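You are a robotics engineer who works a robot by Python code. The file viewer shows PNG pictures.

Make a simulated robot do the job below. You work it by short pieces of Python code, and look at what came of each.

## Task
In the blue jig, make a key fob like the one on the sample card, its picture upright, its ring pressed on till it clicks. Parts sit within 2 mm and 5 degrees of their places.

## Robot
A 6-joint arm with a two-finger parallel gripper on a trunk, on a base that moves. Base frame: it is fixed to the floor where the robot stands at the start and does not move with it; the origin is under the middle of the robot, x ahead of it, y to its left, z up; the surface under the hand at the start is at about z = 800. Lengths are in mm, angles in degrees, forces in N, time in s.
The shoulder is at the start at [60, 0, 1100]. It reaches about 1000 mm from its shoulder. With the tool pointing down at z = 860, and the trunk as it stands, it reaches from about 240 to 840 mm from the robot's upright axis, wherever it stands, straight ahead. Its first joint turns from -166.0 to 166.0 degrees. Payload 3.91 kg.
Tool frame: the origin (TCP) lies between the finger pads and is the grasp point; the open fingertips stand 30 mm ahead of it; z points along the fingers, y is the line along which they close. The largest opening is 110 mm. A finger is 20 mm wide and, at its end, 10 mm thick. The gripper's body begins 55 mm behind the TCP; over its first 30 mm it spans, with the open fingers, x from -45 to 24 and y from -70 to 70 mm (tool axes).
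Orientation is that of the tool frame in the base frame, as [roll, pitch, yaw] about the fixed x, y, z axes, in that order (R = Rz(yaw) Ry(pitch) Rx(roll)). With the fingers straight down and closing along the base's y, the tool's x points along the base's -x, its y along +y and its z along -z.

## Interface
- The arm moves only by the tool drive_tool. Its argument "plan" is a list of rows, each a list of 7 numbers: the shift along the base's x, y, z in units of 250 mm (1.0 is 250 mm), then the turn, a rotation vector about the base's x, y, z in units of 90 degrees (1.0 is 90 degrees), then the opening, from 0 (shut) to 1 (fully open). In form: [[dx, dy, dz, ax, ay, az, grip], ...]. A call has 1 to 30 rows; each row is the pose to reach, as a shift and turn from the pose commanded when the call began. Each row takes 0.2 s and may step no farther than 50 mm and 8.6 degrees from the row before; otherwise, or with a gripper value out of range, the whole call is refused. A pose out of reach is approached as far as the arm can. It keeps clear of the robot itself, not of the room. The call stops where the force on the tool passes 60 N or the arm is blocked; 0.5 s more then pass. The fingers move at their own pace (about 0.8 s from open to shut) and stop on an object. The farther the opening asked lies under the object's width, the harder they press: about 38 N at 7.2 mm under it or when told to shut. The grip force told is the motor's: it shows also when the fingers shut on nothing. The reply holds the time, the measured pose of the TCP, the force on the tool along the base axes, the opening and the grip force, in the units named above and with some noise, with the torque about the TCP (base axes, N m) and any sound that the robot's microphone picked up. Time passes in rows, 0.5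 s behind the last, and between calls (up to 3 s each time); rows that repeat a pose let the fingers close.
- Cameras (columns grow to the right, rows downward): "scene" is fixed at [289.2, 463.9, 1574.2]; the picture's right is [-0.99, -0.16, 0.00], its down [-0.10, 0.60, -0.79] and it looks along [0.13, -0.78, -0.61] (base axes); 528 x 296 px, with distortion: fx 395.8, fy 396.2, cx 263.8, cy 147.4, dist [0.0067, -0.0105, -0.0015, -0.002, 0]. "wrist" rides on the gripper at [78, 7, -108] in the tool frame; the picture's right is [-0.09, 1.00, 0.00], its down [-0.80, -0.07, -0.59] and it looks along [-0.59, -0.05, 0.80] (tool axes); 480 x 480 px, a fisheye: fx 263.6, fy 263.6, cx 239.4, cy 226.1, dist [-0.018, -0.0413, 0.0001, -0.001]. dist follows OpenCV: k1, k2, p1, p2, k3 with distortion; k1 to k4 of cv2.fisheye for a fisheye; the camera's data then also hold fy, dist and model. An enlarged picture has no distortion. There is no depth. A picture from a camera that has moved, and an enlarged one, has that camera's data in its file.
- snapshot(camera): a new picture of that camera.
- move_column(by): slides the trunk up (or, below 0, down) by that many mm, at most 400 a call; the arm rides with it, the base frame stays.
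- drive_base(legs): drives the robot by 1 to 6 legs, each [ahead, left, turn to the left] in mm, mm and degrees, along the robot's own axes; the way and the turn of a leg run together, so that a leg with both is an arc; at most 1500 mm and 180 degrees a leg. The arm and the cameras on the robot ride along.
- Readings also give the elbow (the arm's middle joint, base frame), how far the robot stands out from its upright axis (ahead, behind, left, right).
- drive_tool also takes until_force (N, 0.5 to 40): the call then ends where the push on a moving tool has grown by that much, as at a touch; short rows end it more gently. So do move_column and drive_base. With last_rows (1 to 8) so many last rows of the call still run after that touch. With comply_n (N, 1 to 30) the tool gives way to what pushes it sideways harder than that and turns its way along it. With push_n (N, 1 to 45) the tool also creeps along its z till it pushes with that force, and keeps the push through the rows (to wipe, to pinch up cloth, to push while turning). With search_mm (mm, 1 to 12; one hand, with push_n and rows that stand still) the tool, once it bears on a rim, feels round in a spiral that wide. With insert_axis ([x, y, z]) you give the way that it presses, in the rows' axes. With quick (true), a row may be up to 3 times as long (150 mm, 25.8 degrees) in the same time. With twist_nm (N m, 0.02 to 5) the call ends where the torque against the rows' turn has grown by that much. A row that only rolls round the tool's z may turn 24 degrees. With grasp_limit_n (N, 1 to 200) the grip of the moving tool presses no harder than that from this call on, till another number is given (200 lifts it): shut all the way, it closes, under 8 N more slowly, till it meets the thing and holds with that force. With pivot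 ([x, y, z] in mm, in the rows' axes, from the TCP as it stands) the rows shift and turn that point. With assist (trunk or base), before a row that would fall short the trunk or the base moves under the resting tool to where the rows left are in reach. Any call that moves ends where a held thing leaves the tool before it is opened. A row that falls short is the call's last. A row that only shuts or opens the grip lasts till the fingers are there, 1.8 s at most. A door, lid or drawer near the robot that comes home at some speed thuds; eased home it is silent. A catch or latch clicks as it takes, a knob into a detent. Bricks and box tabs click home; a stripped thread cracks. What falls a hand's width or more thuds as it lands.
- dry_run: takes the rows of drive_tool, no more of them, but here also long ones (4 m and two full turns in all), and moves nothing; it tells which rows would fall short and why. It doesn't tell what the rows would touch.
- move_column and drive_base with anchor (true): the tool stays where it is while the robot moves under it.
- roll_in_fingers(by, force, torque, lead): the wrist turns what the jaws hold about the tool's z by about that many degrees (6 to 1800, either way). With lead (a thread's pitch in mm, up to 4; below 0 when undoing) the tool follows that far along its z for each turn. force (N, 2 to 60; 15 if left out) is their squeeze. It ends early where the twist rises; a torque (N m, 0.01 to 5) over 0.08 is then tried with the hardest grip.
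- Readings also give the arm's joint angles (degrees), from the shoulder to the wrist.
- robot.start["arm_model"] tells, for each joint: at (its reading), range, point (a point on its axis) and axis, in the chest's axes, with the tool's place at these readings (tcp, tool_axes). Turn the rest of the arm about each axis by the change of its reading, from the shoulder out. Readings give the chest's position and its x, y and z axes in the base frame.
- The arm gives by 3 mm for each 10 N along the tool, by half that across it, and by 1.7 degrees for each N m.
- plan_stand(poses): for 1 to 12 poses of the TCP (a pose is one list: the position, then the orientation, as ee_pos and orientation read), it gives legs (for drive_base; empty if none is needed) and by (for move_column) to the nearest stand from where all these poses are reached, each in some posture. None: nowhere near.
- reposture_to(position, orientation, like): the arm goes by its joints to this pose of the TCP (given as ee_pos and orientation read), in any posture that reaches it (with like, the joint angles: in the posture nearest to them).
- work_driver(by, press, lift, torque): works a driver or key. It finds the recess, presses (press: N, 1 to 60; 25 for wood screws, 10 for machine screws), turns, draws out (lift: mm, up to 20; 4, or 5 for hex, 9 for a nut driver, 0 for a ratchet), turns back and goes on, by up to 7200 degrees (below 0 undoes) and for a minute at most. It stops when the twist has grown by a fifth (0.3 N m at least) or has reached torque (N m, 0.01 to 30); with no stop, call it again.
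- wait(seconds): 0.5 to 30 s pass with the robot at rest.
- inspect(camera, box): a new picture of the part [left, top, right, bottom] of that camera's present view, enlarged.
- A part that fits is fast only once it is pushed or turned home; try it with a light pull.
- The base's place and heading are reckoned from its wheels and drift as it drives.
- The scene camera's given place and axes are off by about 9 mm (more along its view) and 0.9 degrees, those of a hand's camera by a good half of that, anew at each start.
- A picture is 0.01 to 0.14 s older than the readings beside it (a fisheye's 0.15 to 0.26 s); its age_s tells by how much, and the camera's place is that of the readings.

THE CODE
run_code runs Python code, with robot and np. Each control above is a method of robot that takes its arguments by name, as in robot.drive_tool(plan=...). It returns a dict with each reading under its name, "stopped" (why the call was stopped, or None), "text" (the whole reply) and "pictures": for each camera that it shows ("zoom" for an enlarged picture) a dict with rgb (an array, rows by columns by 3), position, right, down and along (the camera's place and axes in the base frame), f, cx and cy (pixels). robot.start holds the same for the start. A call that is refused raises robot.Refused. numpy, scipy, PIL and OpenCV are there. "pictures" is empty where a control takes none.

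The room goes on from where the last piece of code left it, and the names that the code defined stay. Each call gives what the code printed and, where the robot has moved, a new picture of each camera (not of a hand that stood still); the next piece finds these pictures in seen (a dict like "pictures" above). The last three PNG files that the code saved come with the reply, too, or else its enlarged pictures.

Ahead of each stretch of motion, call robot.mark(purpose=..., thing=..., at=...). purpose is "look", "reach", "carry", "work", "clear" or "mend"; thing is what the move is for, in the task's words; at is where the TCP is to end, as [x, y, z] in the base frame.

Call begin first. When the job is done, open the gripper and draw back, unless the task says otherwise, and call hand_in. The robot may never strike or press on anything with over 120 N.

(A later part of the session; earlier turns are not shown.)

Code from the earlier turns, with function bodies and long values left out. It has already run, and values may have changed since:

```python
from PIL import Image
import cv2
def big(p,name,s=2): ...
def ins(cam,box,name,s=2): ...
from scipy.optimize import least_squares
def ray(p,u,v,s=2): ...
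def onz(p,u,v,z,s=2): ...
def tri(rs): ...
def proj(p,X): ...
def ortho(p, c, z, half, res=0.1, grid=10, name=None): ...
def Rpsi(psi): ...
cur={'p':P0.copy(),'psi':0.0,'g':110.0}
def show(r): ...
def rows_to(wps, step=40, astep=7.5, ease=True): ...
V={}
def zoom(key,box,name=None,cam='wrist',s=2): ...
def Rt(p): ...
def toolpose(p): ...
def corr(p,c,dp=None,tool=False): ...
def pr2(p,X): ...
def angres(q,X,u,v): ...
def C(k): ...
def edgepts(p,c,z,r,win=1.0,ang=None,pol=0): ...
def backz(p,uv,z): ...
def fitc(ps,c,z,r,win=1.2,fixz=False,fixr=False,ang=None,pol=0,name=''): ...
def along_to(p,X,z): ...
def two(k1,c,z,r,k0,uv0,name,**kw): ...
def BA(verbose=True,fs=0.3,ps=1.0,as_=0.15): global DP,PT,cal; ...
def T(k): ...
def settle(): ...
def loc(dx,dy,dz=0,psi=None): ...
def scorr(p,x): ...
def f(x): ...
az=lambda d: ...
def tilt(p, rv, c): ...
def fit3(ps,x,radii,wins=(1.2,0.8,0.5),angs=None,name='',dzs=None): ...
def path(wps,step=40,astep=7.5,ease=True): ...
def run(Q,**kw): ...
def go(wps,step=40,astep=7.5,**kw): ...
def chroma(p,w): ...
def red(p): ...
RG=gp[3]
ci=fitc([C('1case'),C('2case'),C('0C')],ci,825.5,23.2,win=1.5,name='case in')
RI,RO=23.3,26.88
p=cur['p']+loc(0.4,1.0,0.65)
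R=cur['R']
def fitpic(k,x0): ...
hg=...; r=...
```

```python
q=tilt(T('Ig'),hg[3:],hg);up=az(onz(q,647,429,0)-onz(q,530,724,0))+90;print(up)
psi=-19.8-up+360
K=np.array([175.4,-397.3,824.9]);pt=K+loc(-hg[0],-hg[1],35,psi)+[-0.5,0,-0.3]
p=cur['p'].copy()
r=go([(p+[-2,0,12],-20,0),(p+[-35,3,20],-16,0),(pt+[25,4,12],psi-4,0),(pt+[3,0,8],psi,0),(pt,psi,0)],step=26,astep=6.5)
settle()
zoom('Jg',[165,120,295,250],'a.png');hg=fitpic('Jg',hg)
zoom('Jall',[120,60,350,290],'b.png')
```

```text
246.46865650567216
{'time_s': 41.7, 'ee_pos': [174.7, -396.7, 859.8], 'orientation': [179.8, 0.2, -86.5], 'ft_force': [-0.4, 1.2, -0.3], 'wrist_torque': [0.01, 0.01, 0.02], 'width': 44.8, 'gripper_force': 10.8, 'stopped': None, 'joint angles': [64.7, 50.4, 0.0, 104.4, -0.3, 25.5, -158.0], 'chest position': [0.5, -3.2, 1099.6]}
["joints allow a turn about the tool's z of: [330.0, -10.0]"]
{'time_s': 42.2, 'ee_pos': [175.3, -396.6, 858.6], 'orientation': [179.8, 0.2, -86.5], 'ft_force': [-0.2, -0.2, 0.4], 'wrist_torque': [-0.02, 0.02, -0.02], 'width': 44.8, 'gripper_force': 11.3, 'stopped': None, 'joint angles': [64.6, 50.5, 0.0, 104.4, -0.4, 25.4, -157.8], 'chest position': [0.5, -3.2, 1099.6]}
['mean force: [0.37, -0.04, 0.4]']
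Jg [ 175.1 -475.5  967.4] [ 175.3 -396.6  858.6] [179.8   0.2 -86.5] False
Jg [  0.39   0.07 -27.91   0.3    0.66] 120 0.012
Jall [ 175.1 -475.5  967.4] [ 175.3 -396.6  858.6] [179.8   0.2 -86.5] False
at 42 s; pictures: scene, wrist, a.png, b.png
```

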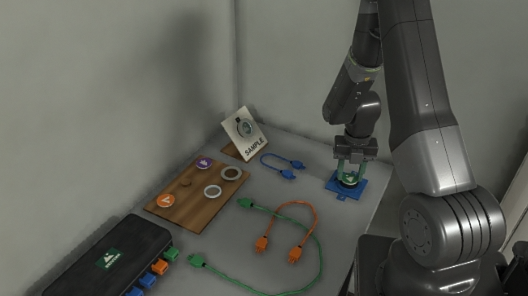

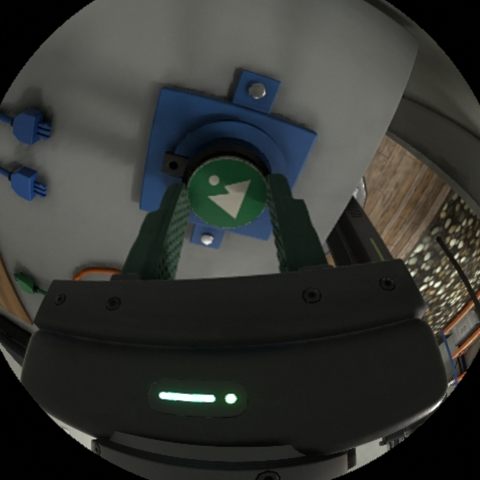

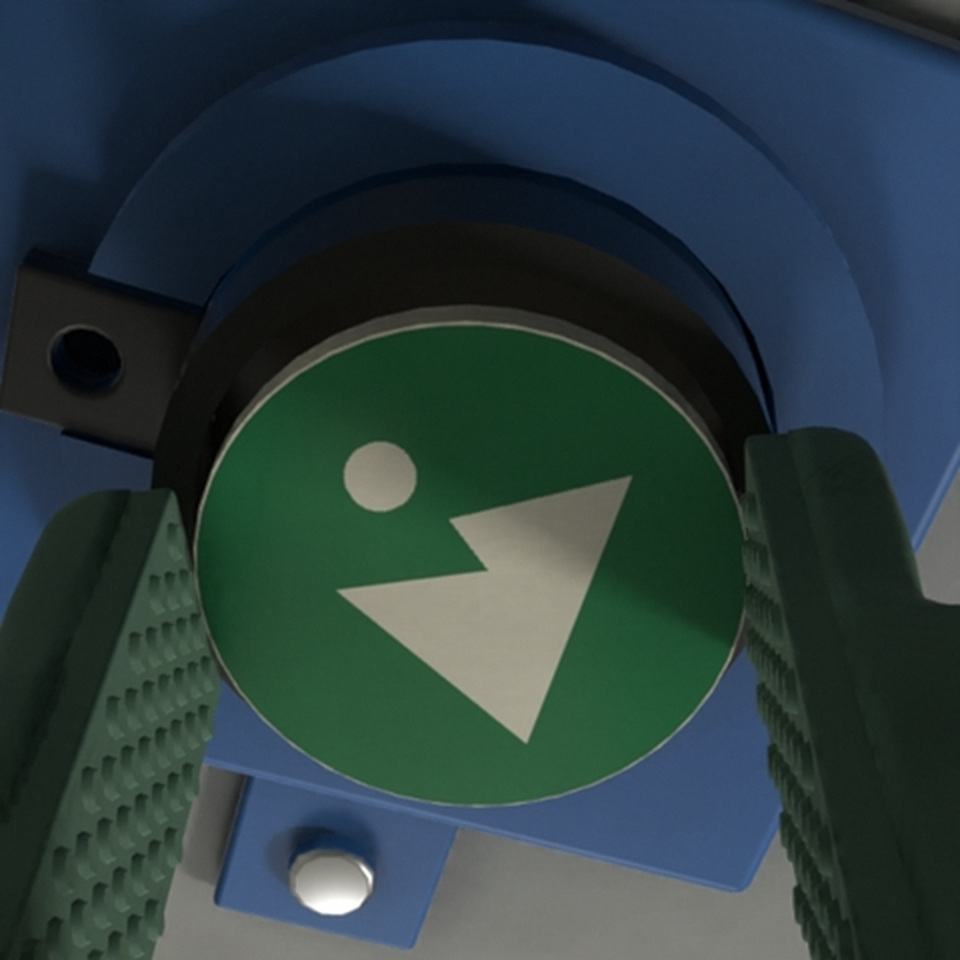

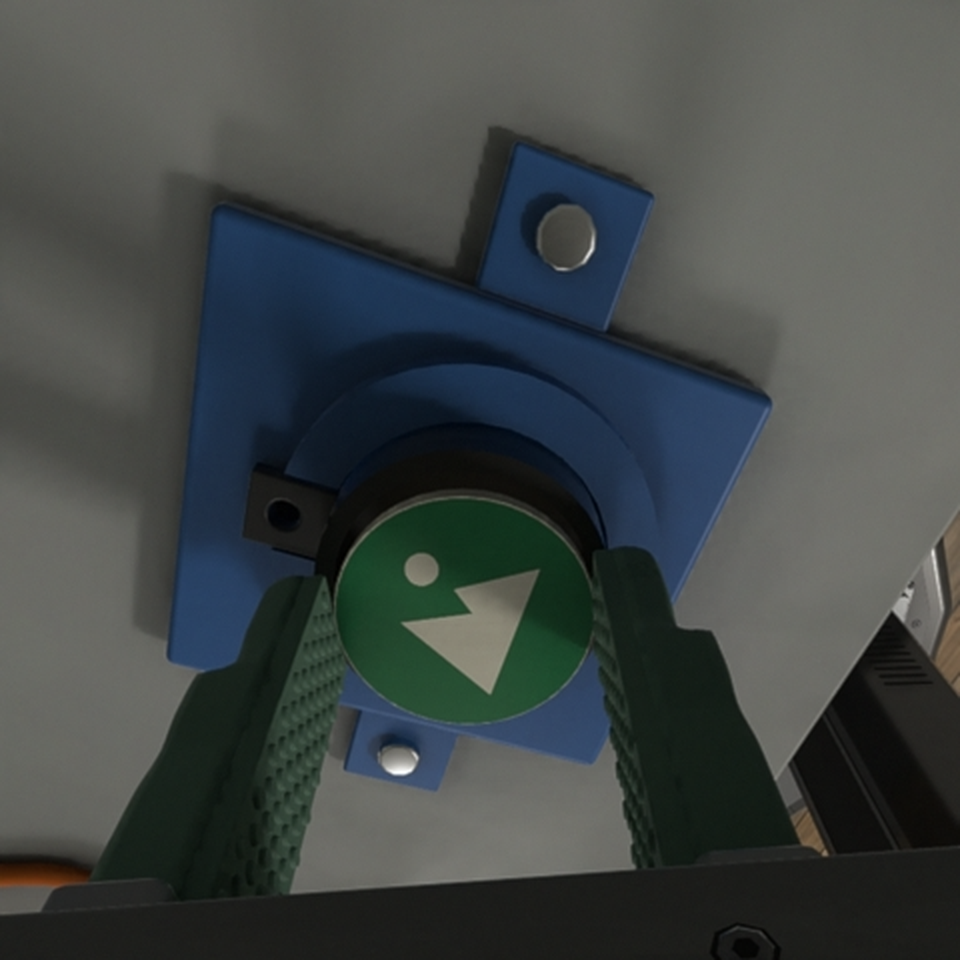

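```python
def bright(p,g=0.5):
    q=dict(p);q['rgb']=(255*np.clip(p['rgb']/110.,0,1)**g).astype(np.uint8);return q
def overlay(p,circs,name,s=2):
    im=np.array(Image.fromarray(p['rgb']).resize((p['rgb'].shape[1]*s,p['rgb'].shape[0]*s),Image.LANCZOS))
    for c,z,r,col in circs:
        t=np.radians(np.arange(0,360,4));uv=(proj(p,np.stack([c[0]+r*np.cos(t),c[1]+r*np.sin(t),0*t+z],-1))+0.5)*s-0.5
        for u,v in uv: cv2.circle(im,(int(round(u)),int(round(v))),1,col,-1)
    Image.fromarray(im).save(name)
zoom('Jr',[182,135,274,227])
an=np.arange(100,262,1.5)
for k in ('Jg','Jr'):
    for z in (-33,-34,-35): a=fitc([bright(T(k))],(0,0),z,RO,win=1.2,fixz=True,ang=an,pol=1,name=k)
    kc=fitc([bright(T(k))],(0,0),-34,RO,win=1.2,fixr=True,ang=an,pol=1,name=k+' free z')
overlay(bright(T('Jr')),[(kc,kc[2],RO,(255,0,0)),(kc,kc[2],RI,(255,255,0))],'a.png')
for z in (-33,-34,-35):
    hl=onz(T('Jg'),86,359,z-12.3);print(z,hl,hl[:2]-35.1*np.array([np.cos(np.radians(246.5)),np.sin(np.radians(246.5))]))
print(az(onz(T('Jall'),252,473,-46.5)-onz(T('Jall'),243,539,-46.5))+90,az(onz(T('Jg'),2,408,-46.5)-onz(T('Jg'),150,449,-46.5))+360,az(onz(T('Jg'),86,359,kc[2]-12.3)-kc[:3])+360)
for z in (-50,-51,-52):
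    a=onz(T('Jall'),566,237,z);b=onz(T('Jall'),398,761,z);print(z,np.linalg.norm(a-b),(a+b)/2,az(a-b)+90)
print(np.linalg.norm(onz(C('5jig'),740,379,807.5)-onz(C('5jig'),415,793,807.5)),np.linalg.norm((PT['hole']-ci[:3])[:2]))
zs2=ins('scene',[330,163,368,197],'b.png')
```

```text
Jr [ 175.1 -475.5  967.4] [ 175.3 -396.6  858.6] [179.8   0.2 -86.5] False
Jg [  1.45  -0.01 -33.    28.43] n [106] med 0.317
Jg [ -1.03  -0.32 -34.    27.  ] n [104] med 0.089
Jg [ -0.47  -0.41 -35.    27.23] n [104] med 0.086
Jg free z [ -1.36  -0.24 -33.38  26.88] n [105] med 0.074
Jr [  2.01  -0.4  -33.    28.77] n [91] med 0.304
Jr [ -0.95  -0.26 -34.    27.06] n [108] med 0.075
Jr [ -0.36  -0.35 -35.    27.3 ] n [107] med 0.086
Jr free z [ -1.44  -0.18 -33.06  26.88] n [108] med 0.077
-33 [-15.39 -32.33 -45.3 ] [-1.39 -0.14]
-34 [-15.   -32.63 -46.3 ] [-1.   -0.44]
-35 [-14.61 -32.93 -47.3 ] [-0.61 -0.75]
247.62318574662356 247.2073689725649 246.58902174273902
-50 112.34568913365801 [ -3.17   0.05 -50.  ] 246.93358394990196
-51 113.08335142588787 [ -2.71  -0.04 -51.  ] 246.93358394990196
-52 113.82101371811771 [ -2.26  -0.12 -52.  ] 246.93358394990196
113.68341191303313 35.111288846918605
b.png (296, 528, 3) {'position': array([ 289.2,  463.9, 1574.2]), 'right': array([-0.99, -0.16,  0.  ]), 'down': array([-0.1 ,  0.6 , -0.79]), 'along': array([ 0.13, -0.78, -0.61]), 'f': 3444.5, 'cx': -478.7, 'cy': -136.1, 'age_s': 0.081}
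at 42 s; pictures: a.png, b.png
```

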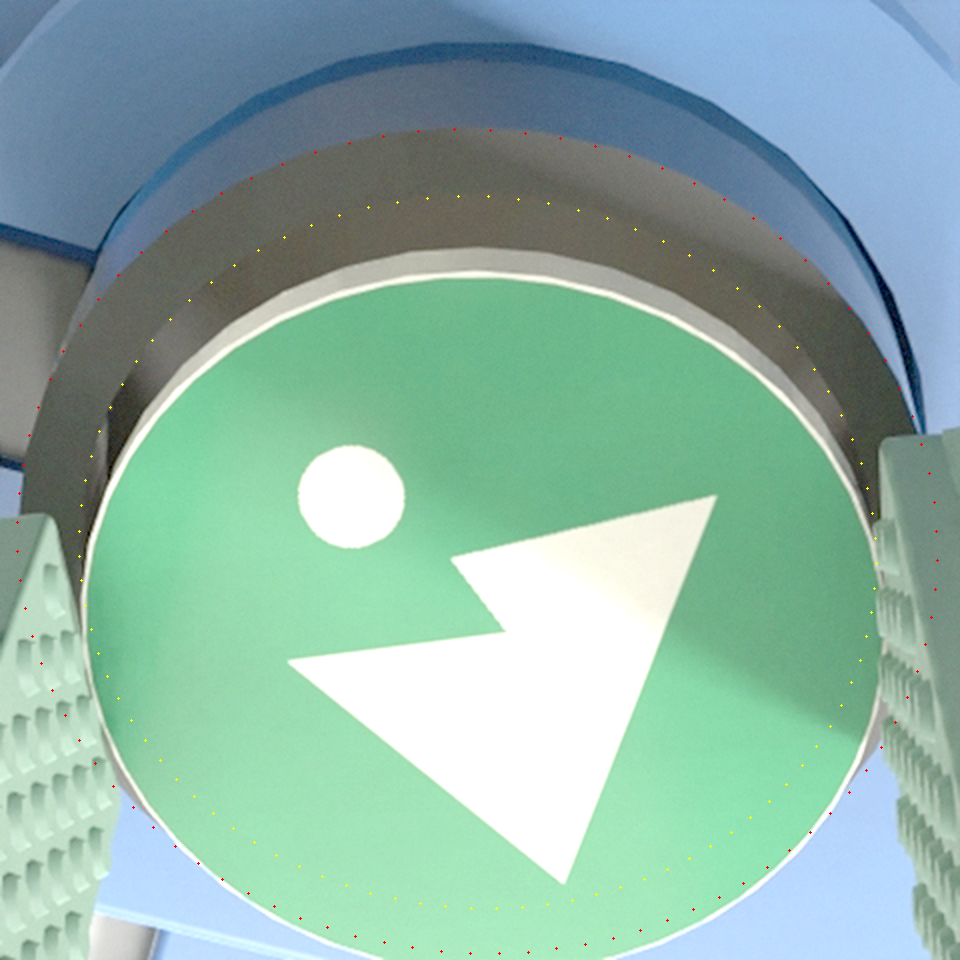

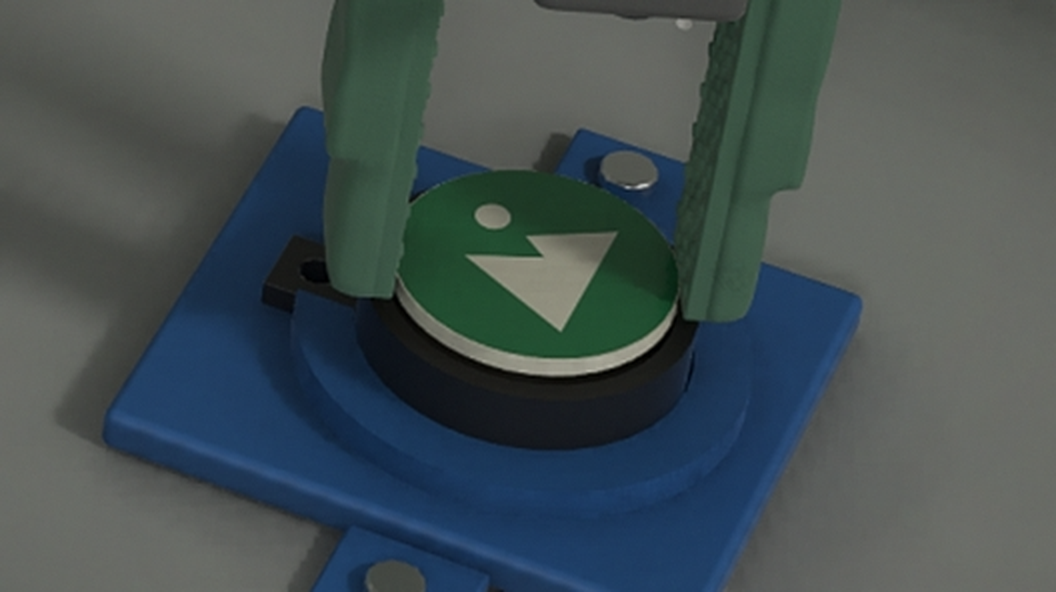

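```python
def rim(k,z0,c0=(0,0),an=np.arange(104,258,1.5)):
    a=fitc([bright(T(k))],c0,z0,RO,win=1.0,fixr=True,ang=an,pol=1,name=k+' rim');return a
p=cur['p']+loc(-1.4,-0.3,0);R=Rpsi(cur['psi']+0.3)
r=run([(p+[0,0,-1],R,0),(p+[0,0,-1.9],R,0)])
settle()
zoom('Kg',[160,120,295,255],'a.png');hg=fitpic('Kg',hg)
zoom('Kr',[182,135,274,227]);kc=rim('Kg',-31.7,(0.3,0));kc=rim('Kr',-31.7,(0.3,0))
overlay(bright(T('Kr')),[(kc,kc[2],RO,(255,0,0)),(kc,kc[2],RI,(255,255,0))],'b.png')
zs2=ins('scene',[330,163,368,197],'c.png')
```

```text
{'time_s': 43.0, 'ee_pos': [175.3, -397.8, 858.1], 'orientation': [179.7, 0.4, -86.0], 'ft_force': [-0.4, 0.0, -0.7], 'wrist_torque': [0.02, -0.01, -0.03], 'width': 44.8, 'gripper_force': 11.0, 'stopped': None, 'joint angles': [64.6, 50.7, 0.0, 104.1, -0.3, 25.5, -158.5], 'chest position': [0.5, -3.2, 1099.6]}
["joints allow a turn about the tool's z of: [330.0, -10.0]"]
{'time_s': 43.5, 'ee_pos': [175.3, -397.8, 858.1], 'orientation': [179.7, 0.4, -86.0], 'ft_force': [0.3, -0.4, 0.0], 'wrist_torque': [0.0, -0.01, -0.02], 'width': 44.8, 'gripper_force': 11.1, 'stopped': None, 'joint angles': [64.6, 50.7, 0.0, 104.1, -0.3, 25.5, -158.5], 'chest position': [0.5, -3.2, 1099.6]}
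['mean force: [0.41, -0.24, -0.24]']
Kg [ 176.5 -476.4  965. ] [ 175.3 -397.8  858.1] [179.7   0.4 -86. ] False
Kg [  0.4    0.06 -27.98   0.31   0.72] 120 0.012
Kr [ 176.5 -476.4  965. ] [ 175.3 -397.8  858.1] [179.7   0.4 -86. ] False
Kg rim [  0.14   0.41 -31.98  26.88] n [102] med 0.05
Kr rim [  0.06   0.52 -31.7   26.88] n [102] med 0.034
c.png (296, 528, 3) {'position': array([ 289.2,  463.9, 1574.2]), 'right': array([-0.99, -0.16,  0.  ]), 'down': array([-0.1 ,  0.6 , -0.79]), 'along': array([ 0.13, -0.78, -0.61]), 'f': 3444.5, 'cx': -478.7, 'cy': -136.1, 'age_s': 0.114}
at 44 s; pictures: scene, wrist, a.png, b.png, c.png
```

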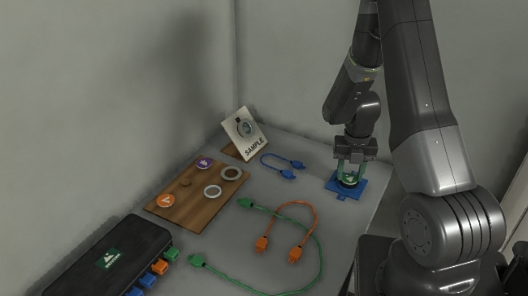

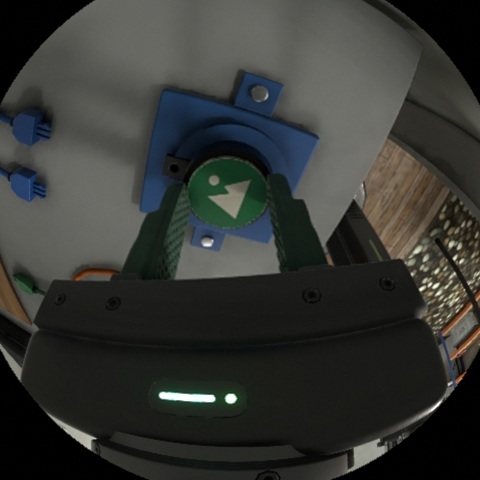

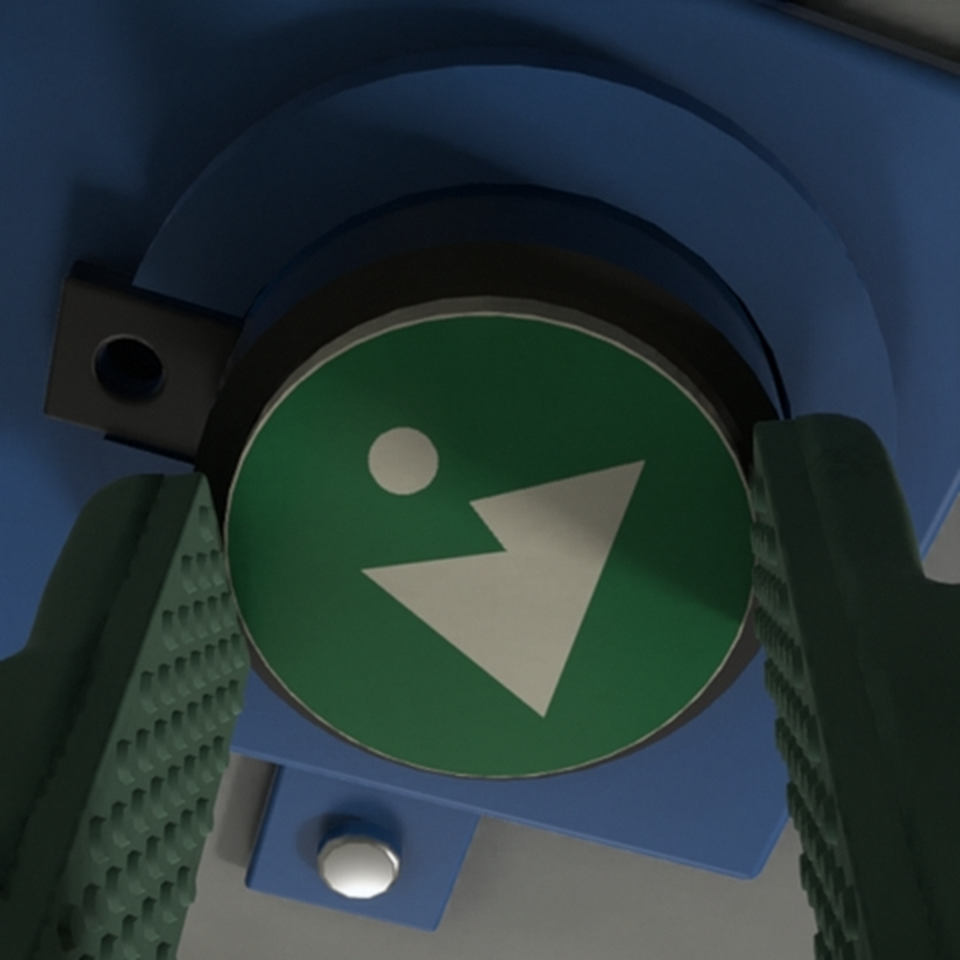

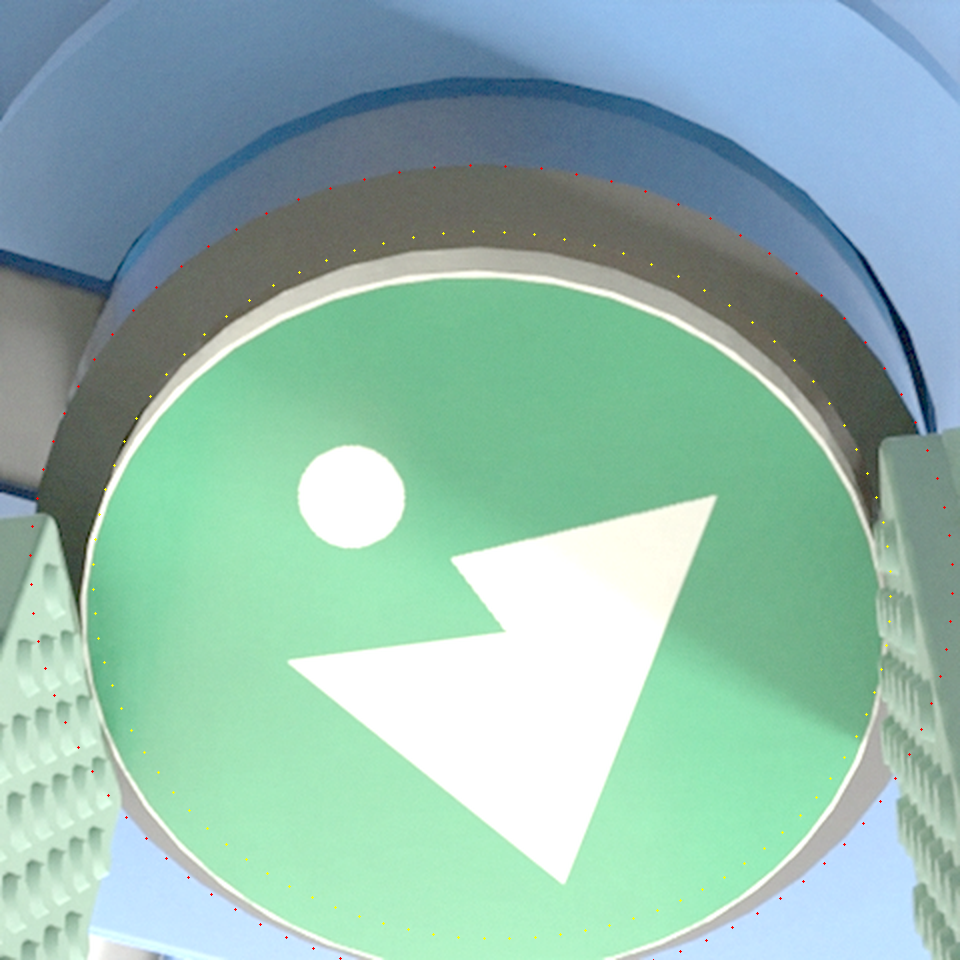

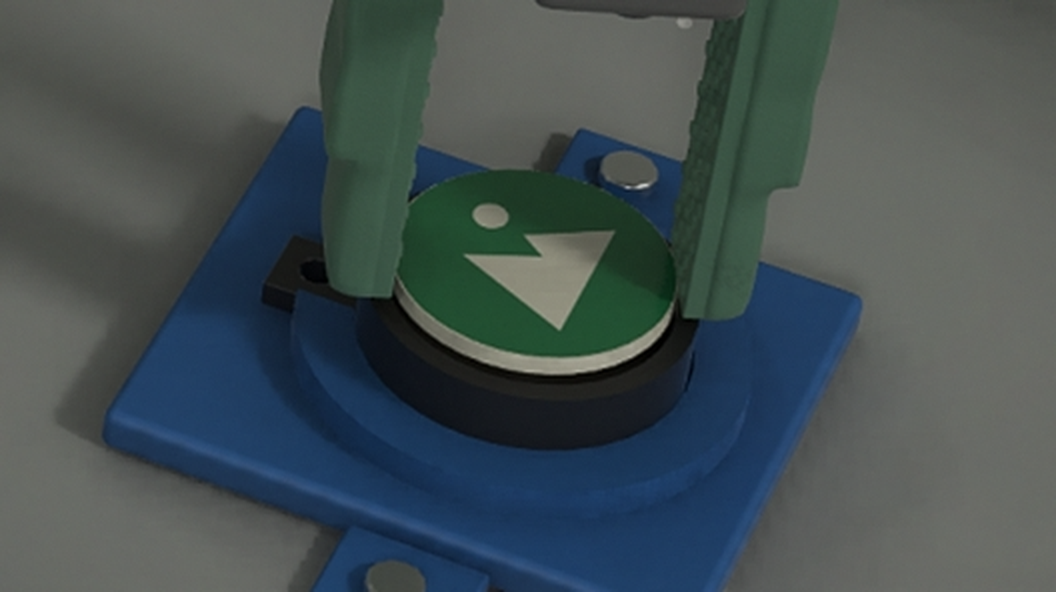

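```python
p=cur['p']+loc(-0.2,0.3,0);R=cur['R'];pcmd=p.copy();Rcmd=R
r=run([(p+[0,0,-d],R,0) for d in (0.3,0.8,1.3,1.7,2.0)],until_force=2.5)
settle()
zoom('Lg',[160,120,295,255],'a.png');hg=fitpic('Lg',hg)
an2=np.r_[np.arange(104,258,1.5),np.arange(-60,60,1.5)]
kc=rim('Lg',-30,(0.3,0),an2)
zs2=ins('scene',[330,163,368,197],'c.png')
```

```text
{'time_s': 44.9, 'ee_pos': [175.3, -397.9, 856.2], 'orientation': [179.7, 0.3, -85.9], 'ft_force': [0.3, -0.3, -0.2], 'wrist_torque': [-0.01, -0.01, -0.03], 'width': 44.8, 'gripper_force': 10.8, 'stopped': None, 'joint angles': [64.7, 51.0, 0.0, 104.0, -0.3, 25.2, -158.5], 'chest position': [0.5, -3.2, 1099.6]}
["joints allow a turn about the tool's z of: [330.0, -10.0]"]
{'time_s': 45.4, 'ee_pos': [175.2, -397.9, 856.2], 'orientation': [179.8, 0.4, -85.8], 'ft_force': [-0.6, 0.7, 0.4], 'wrist_torque': [0.01, -0.03, -0.01], 'width': 44.8, 'gripper_force': 10.9, 'stopped': None, 'joint angles': [64.7, 51.0, 0.0, 104.0, -0.3, 25.2, -158.5], 'chest position': [0.5, -3.2, 1099.6]}
['mean force: [0.1, -0.1, -0.13]']
Lg [ 175.3 -477.1  964.1] [ 175.2 -397.9  856.2] [179.8   0.4 -85.8] False
Lg [  0.42   0.06 -28.01   0.31   0.69] 120 0.015
Lg rim [  0.72   0.12 -31.05  26.88] n [182] med 0.089
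c.png (296, 528, 3) {'position': array([ 289.2,  463.9, 1574.2]), 'right': array([-0.99, -0.16,  0.  ]), 'down': array([-0.1 ,  0.6 , -0.79]), 'along': array([ 0.13, -0.78, -0.61]), 'f': 3444.5, 'cx': -478.7, 'cy': -136.1, 'age_s': 0.091}
at 45 s; pictures: scene, wrist, a.png, c.png
```

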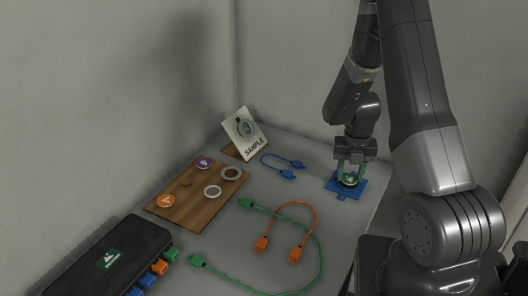

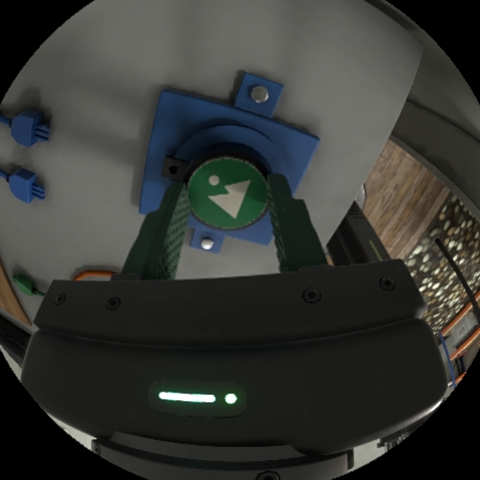

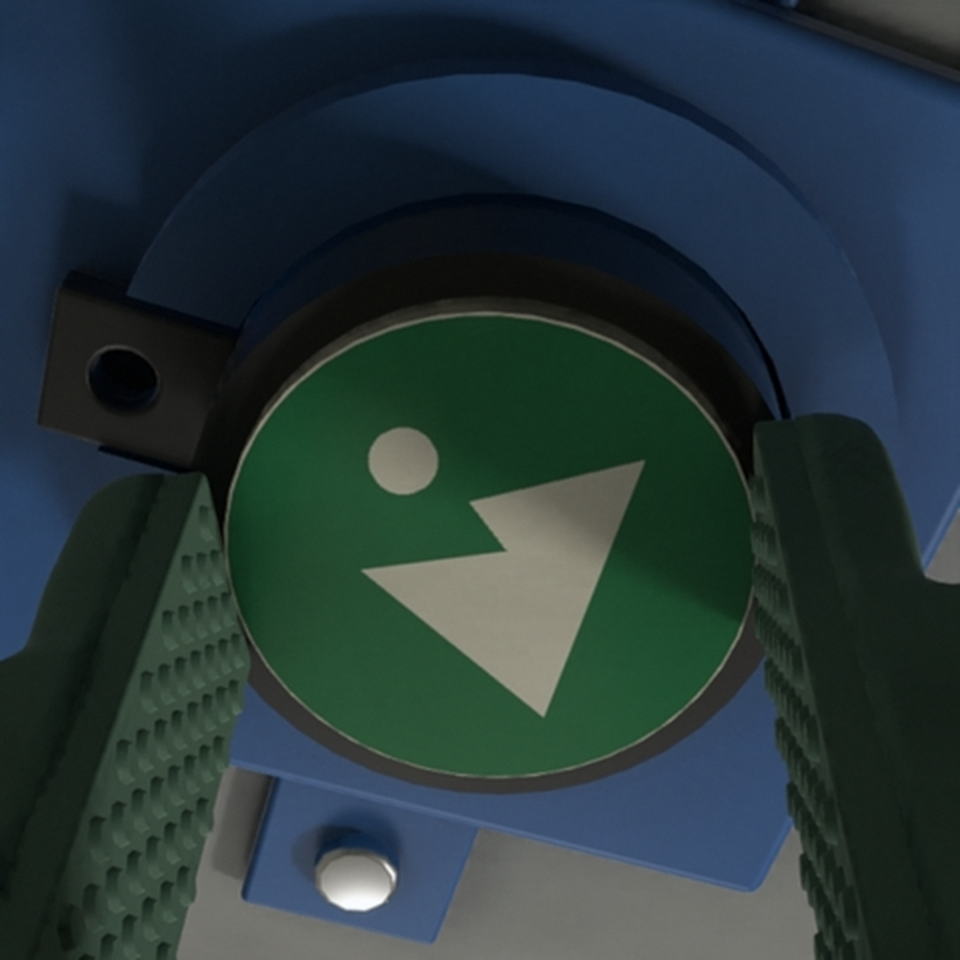

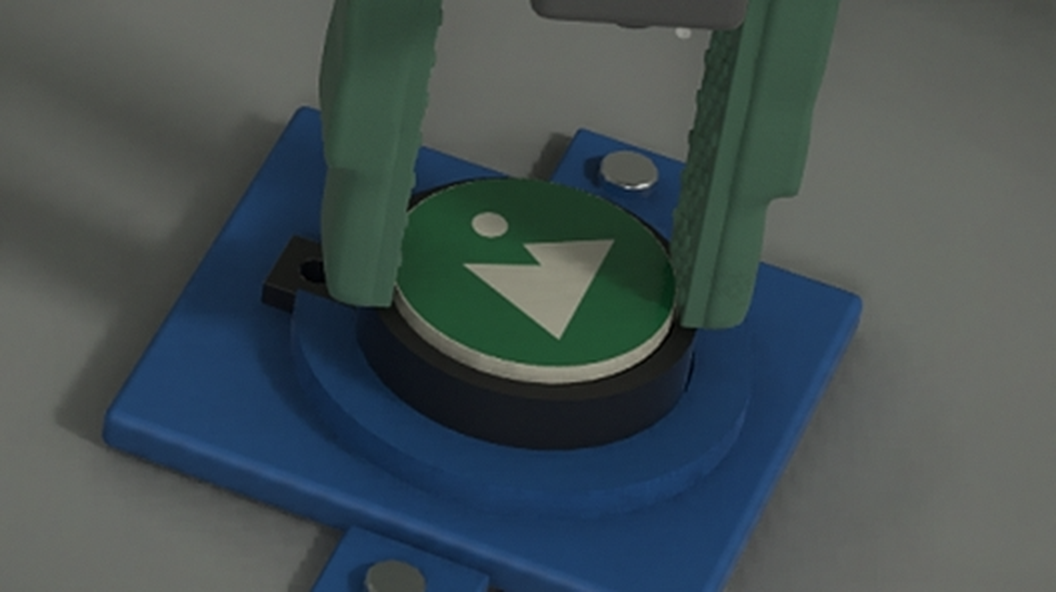

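```python
p=cur['p']+loc(0.15,0.0,0);R=cur['R'];pcmd=p.copy()
r=run([(p+[0,0,-d],R,0) for d in (0.5,0.9,1.1)],until_force=2.5)
settle()
zoom('Mg',[160,120,295,255],'a.png');hg=fitpic('Mg',hg)
kc=rim('Mg',-30,(0.3,0),an2)
zs2=ins('scene',[330,163,368,197],'c.png')
```

```text
{'time_s': 46.2, 'ee_pos': [175.6, -399.1, 855.7], 'orientation': [179.8, 0.4, -85.8], 'ft_force': [0.3, 0.1, -0.2], 'wrist_torque': [-0.01, 0.0, 0.03], 'width': 44.8, 'gripper_force': 11.2, 'stopped': None, 'joint angles': [64.7, 51.2, 0.0, 103.9, -0.3, 25.3, -158.5], 'chest position': [0.5, -3.2, 1099.6]}
["joints allow a turn about the tool's z of: [330.0, -10.0]"]
{'time_s': 46.7, 'ee_pos': [175.6, -399.1, 855.7], 'orientation': [179.8, 0.4, -85.8], 'ft_force': [0.3, 1.5, -0.4], 'wrist_torque': [-0.01, 0.0, -0.01], 'width': 44.8, 'gripper_force': 11.1, 'stopped': None, 'joint angles': [64.7, 51.2, 0.0, 103.9, -0.3, 25.3, -158.5], 'chest position': [0.5, -3.2, 1099.6]}
['mean force: [-0.16, -0.09, -0.11]']
Mg [ 176.5 -476.8  962.1] [ 175.6 -399.1  855.7] [179.8   0.4 -85.8] False
Mg [  0.42   0.05 -28.02   0.31   0.69] 120 0.015
Mg rim [  1.36   0.22 -30.54  26.88] n [179] med 0.081
c.png (296, 528, 3) {'position': array([ 289.2,  463.9, 1574.2]), 'right': array([-0.99, -0.16,  0.  ]), 'down': array([-0.1 ,  0.6 , -0.79]), 'along': array([ 0.13, -0.78, -0.61]), 'f': 3444.5, 'cx': -478.7, 'cy': -136.1, 'age_s': 0.068}
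at 47 s; pictures: scene, wrist, a.png, c.png
```

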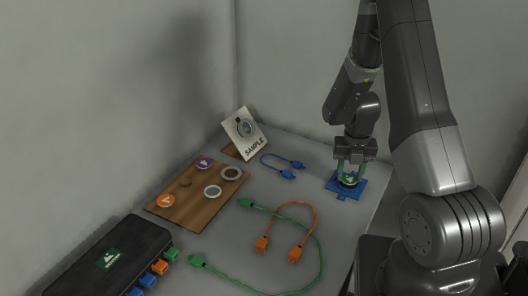

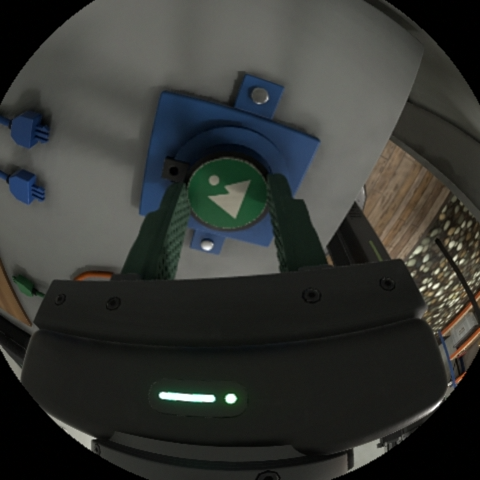

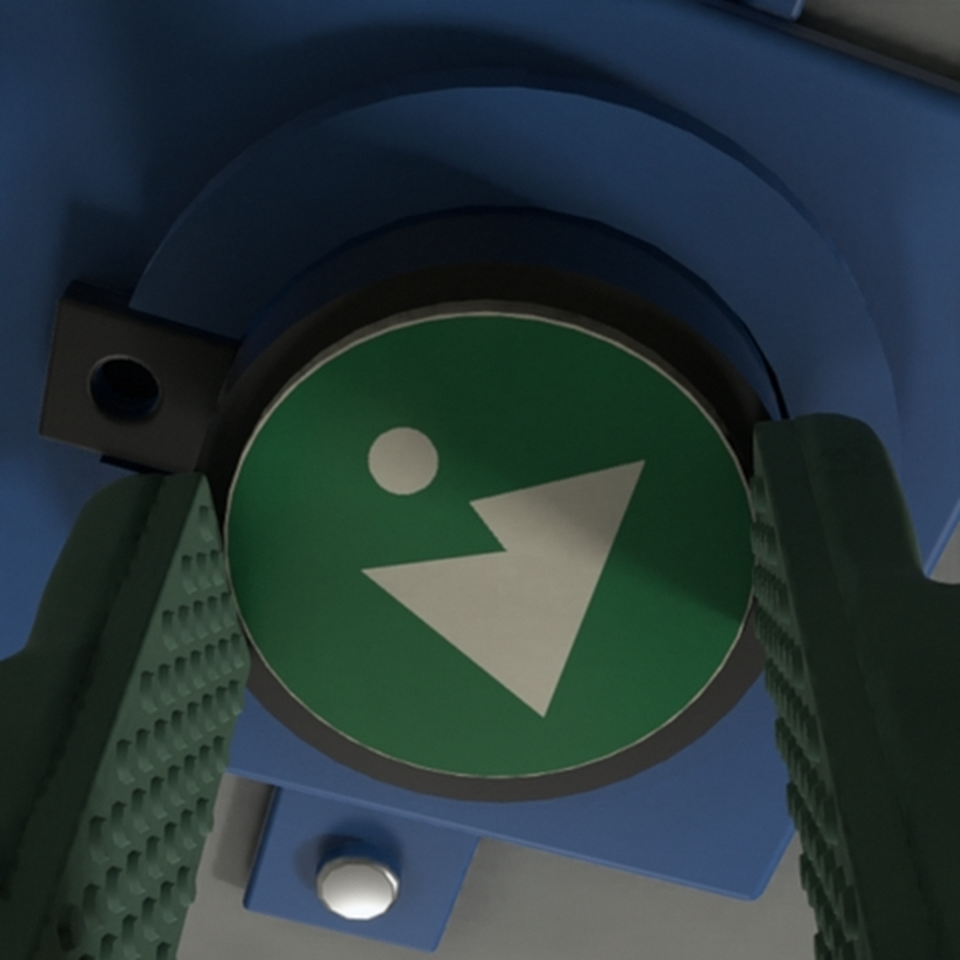

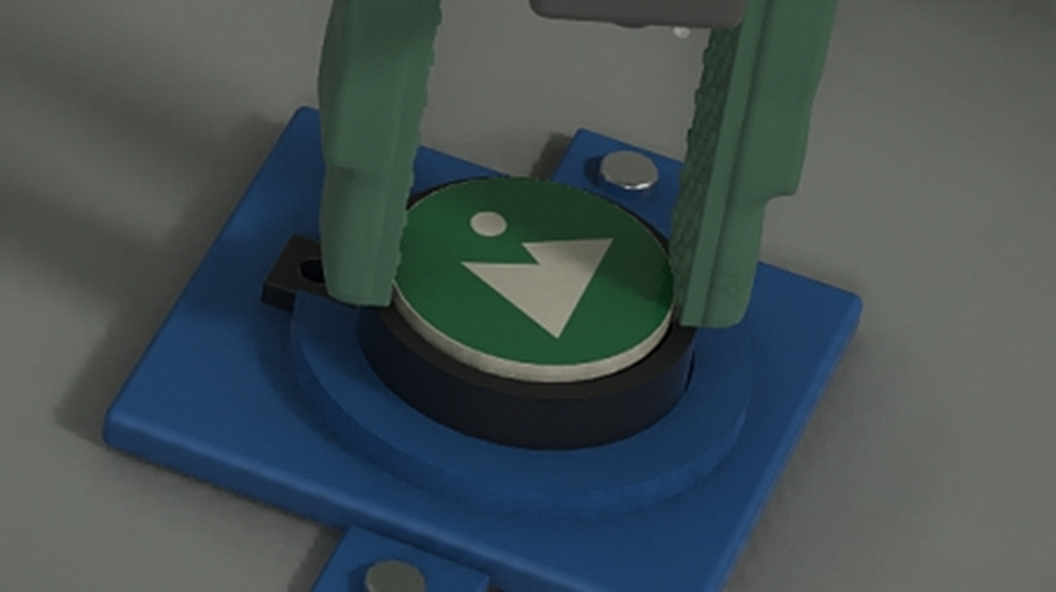

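```python
p=cur['p']+loc(0.65,0.1,-0.25);R=cur['R'];pcmd=p.copy()
r=run([(p,R,0)])
settle()
zoom('Ng',[160,120,295,255],'a.png');hg=fitpic('Ng',hg)
kc=rim('Ng',-30,(0.5,0),an2)
zs2=ins('scene',[330,163,368,197],'c.png')
```

```text
{'time_s': 47.0, 'ee_pos': [175.6, -399.1, 855.6], 'orientation': [179.8, 0.2, -85.9], 'ft_force': [-0.2, -1.1, 2.9], 'wrist_torque': [0.03, -0.01, -0.03], 'width': 44.8, 'gripper_force': 11.1, 'stopped': None, 'joint angles': [64.7, 51.2, 0.0, 103.9, -0.3, 25.3, -158.5], 'chest position': [0.5, -3.2, 1099.6]}
["joints allow a turn about the tool's z of: [330.0, -10.0]"]
{'time_s': 47.5, 'ee_pos': [175.6, -399.0, 855.6], 'orientation': [179.8, 0.2, -85.9], 'ft_force': [0.3, -0.7, 1.1], 'wrist_torque': [-0.06, -0.01, -0.01], 'width': 44.8, 'gripper_force': 11.3, 'stopped': None, 'joint angles': [64.7, 51.2, 0.0, 103.9, -0.2, 25.2, -158.6], 'chest position': [0.5, -3.2, 1099.6]}
['mean force: [-0.09, -0.14, 1.13]']
Ng [ 176.3 -476.7  962.1] [ 175.6 -399.   855.6] [179.8   0.2 -85.9] False
Ng [  0.42   0.06 -28.01   0.29   0.69] 120 0.018
Ng rim [  1.98   0.08 -31.29  26.88] n [180] med 0.131
c.png (296, 528, 3) {'position': array([ 289.2,  463.9, 1574.2]), 'right': array([-0.99, -0.16,  0.  ]), 'down': array([-0.1 ,  0.6 , -0.79]), 'along': array([ 0.13, -0.78, -0.61]), 'f': 3444.5, 'cx': -478.7, 'cy': -136.1, 'age_s': 0.115}
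at 48 s; pictures: scene, wrist, a.png, c.png
```

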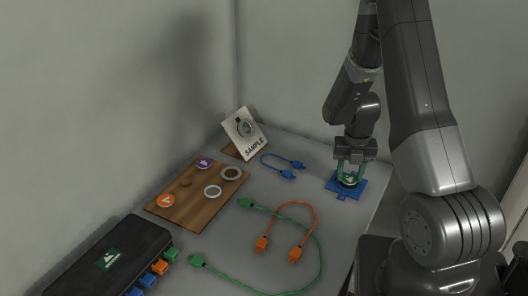

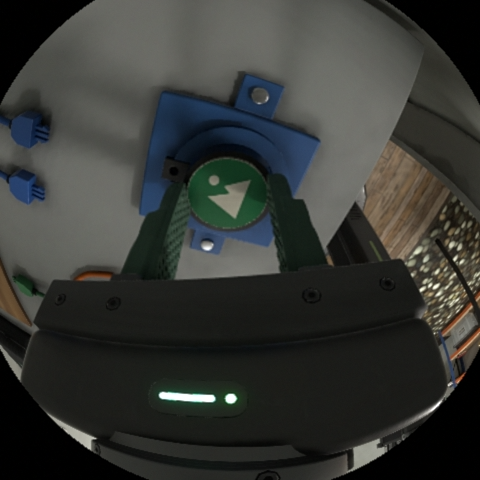

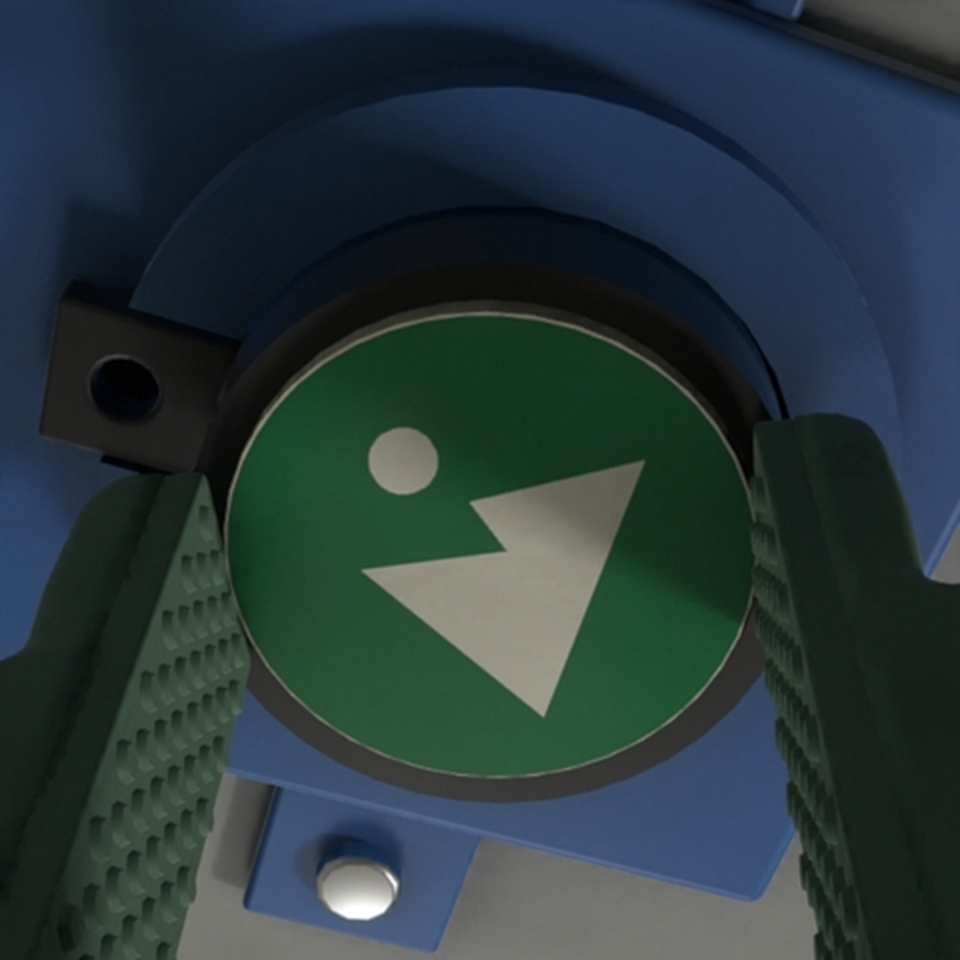

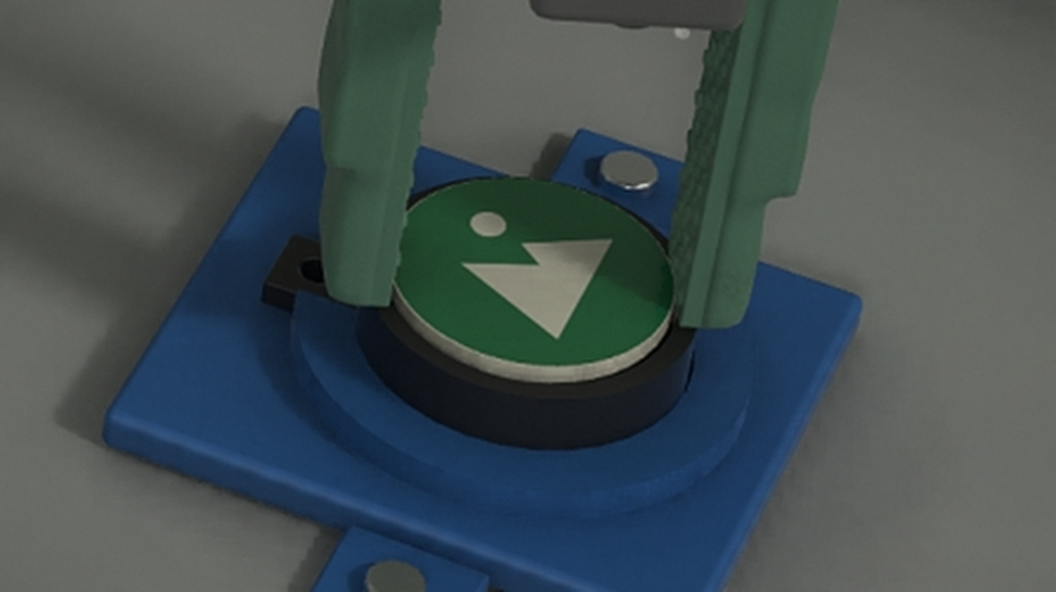

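```python
kc=rim('Ng',-30.3,(1.2,0.2),an2)
robot.mark(purpose='clear',thing='green mountain picture',at=[175.4,-398,880])
p=cur['p']+[0,0,0.3];R=cur['R']
r=run([(p,R,0),(p,R,54)])
settle()
zoom('Og',[160,120,295,255],'a.png')
zs2=ins('scene',[330,163,368,197],'c.png')
```

```text
Ng rim [  2.41   0.12 -31.83  26.88] n [181] med 0.135
{'time_s': 48.4, 'ee_pos': [175.1, -398.6, 855.2], 'orientation': [180.0, 0.4, -85.9], 'ft_force': [-0.4, -0.8, 1.2], 'wrist_torque': [0.02, -0.03, 0.01], 'width': 54.1, 'gripper_force': 0.1, 'stopped': None, 'joint angles': [64.9, 51.1, 0.0, 104.1, 0.0, 25.1, -158.9], 'chest position': [0.4, -3.2, 1099.6]}
["joints allow a turn about the tool's z of: [330.0, -10.0]"]
{'time_s': 48.9, 'ee_pos': [175.2, -398.6, 855.2], 'orientation': [180.0, 0.4, -85.9], 'ft_force': [-0.8, 0.0, 1.8], 'wrist_torque': [0.02, -0.02, 0.02], 'width': 54.1, 'gripper_force': 0.0, 'stopped': None, 'joint angles': [64.9, 51.1, 0.0, 104.1, -0.1, 25.1, -158.9], 'chest position': [0.4, -3.2, 1099.6]}
['mean force: [-0.22, 0.05, 1.57]']
Og [ 174.2 -476.8  963.8] [ 175.2 -398.6  855.2] [180.    0.4 -85.9] False
c.png (296, 528, 3) {'position': array([ 289.2,  463.9, 1574.2]), 'right': array([-0.99, -0.16,  0.  ]), 'down': array([-0.1 ,  0.6 , -0.79]), 'along': array([ 0.13, -0.78, -0.61]), 'f': 3444.5, 'cx': -478.7, 'cy': -136.1, 'age_s': 0.115}
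at 49 s; pictures: scene, wrist, a.png, c.png
```

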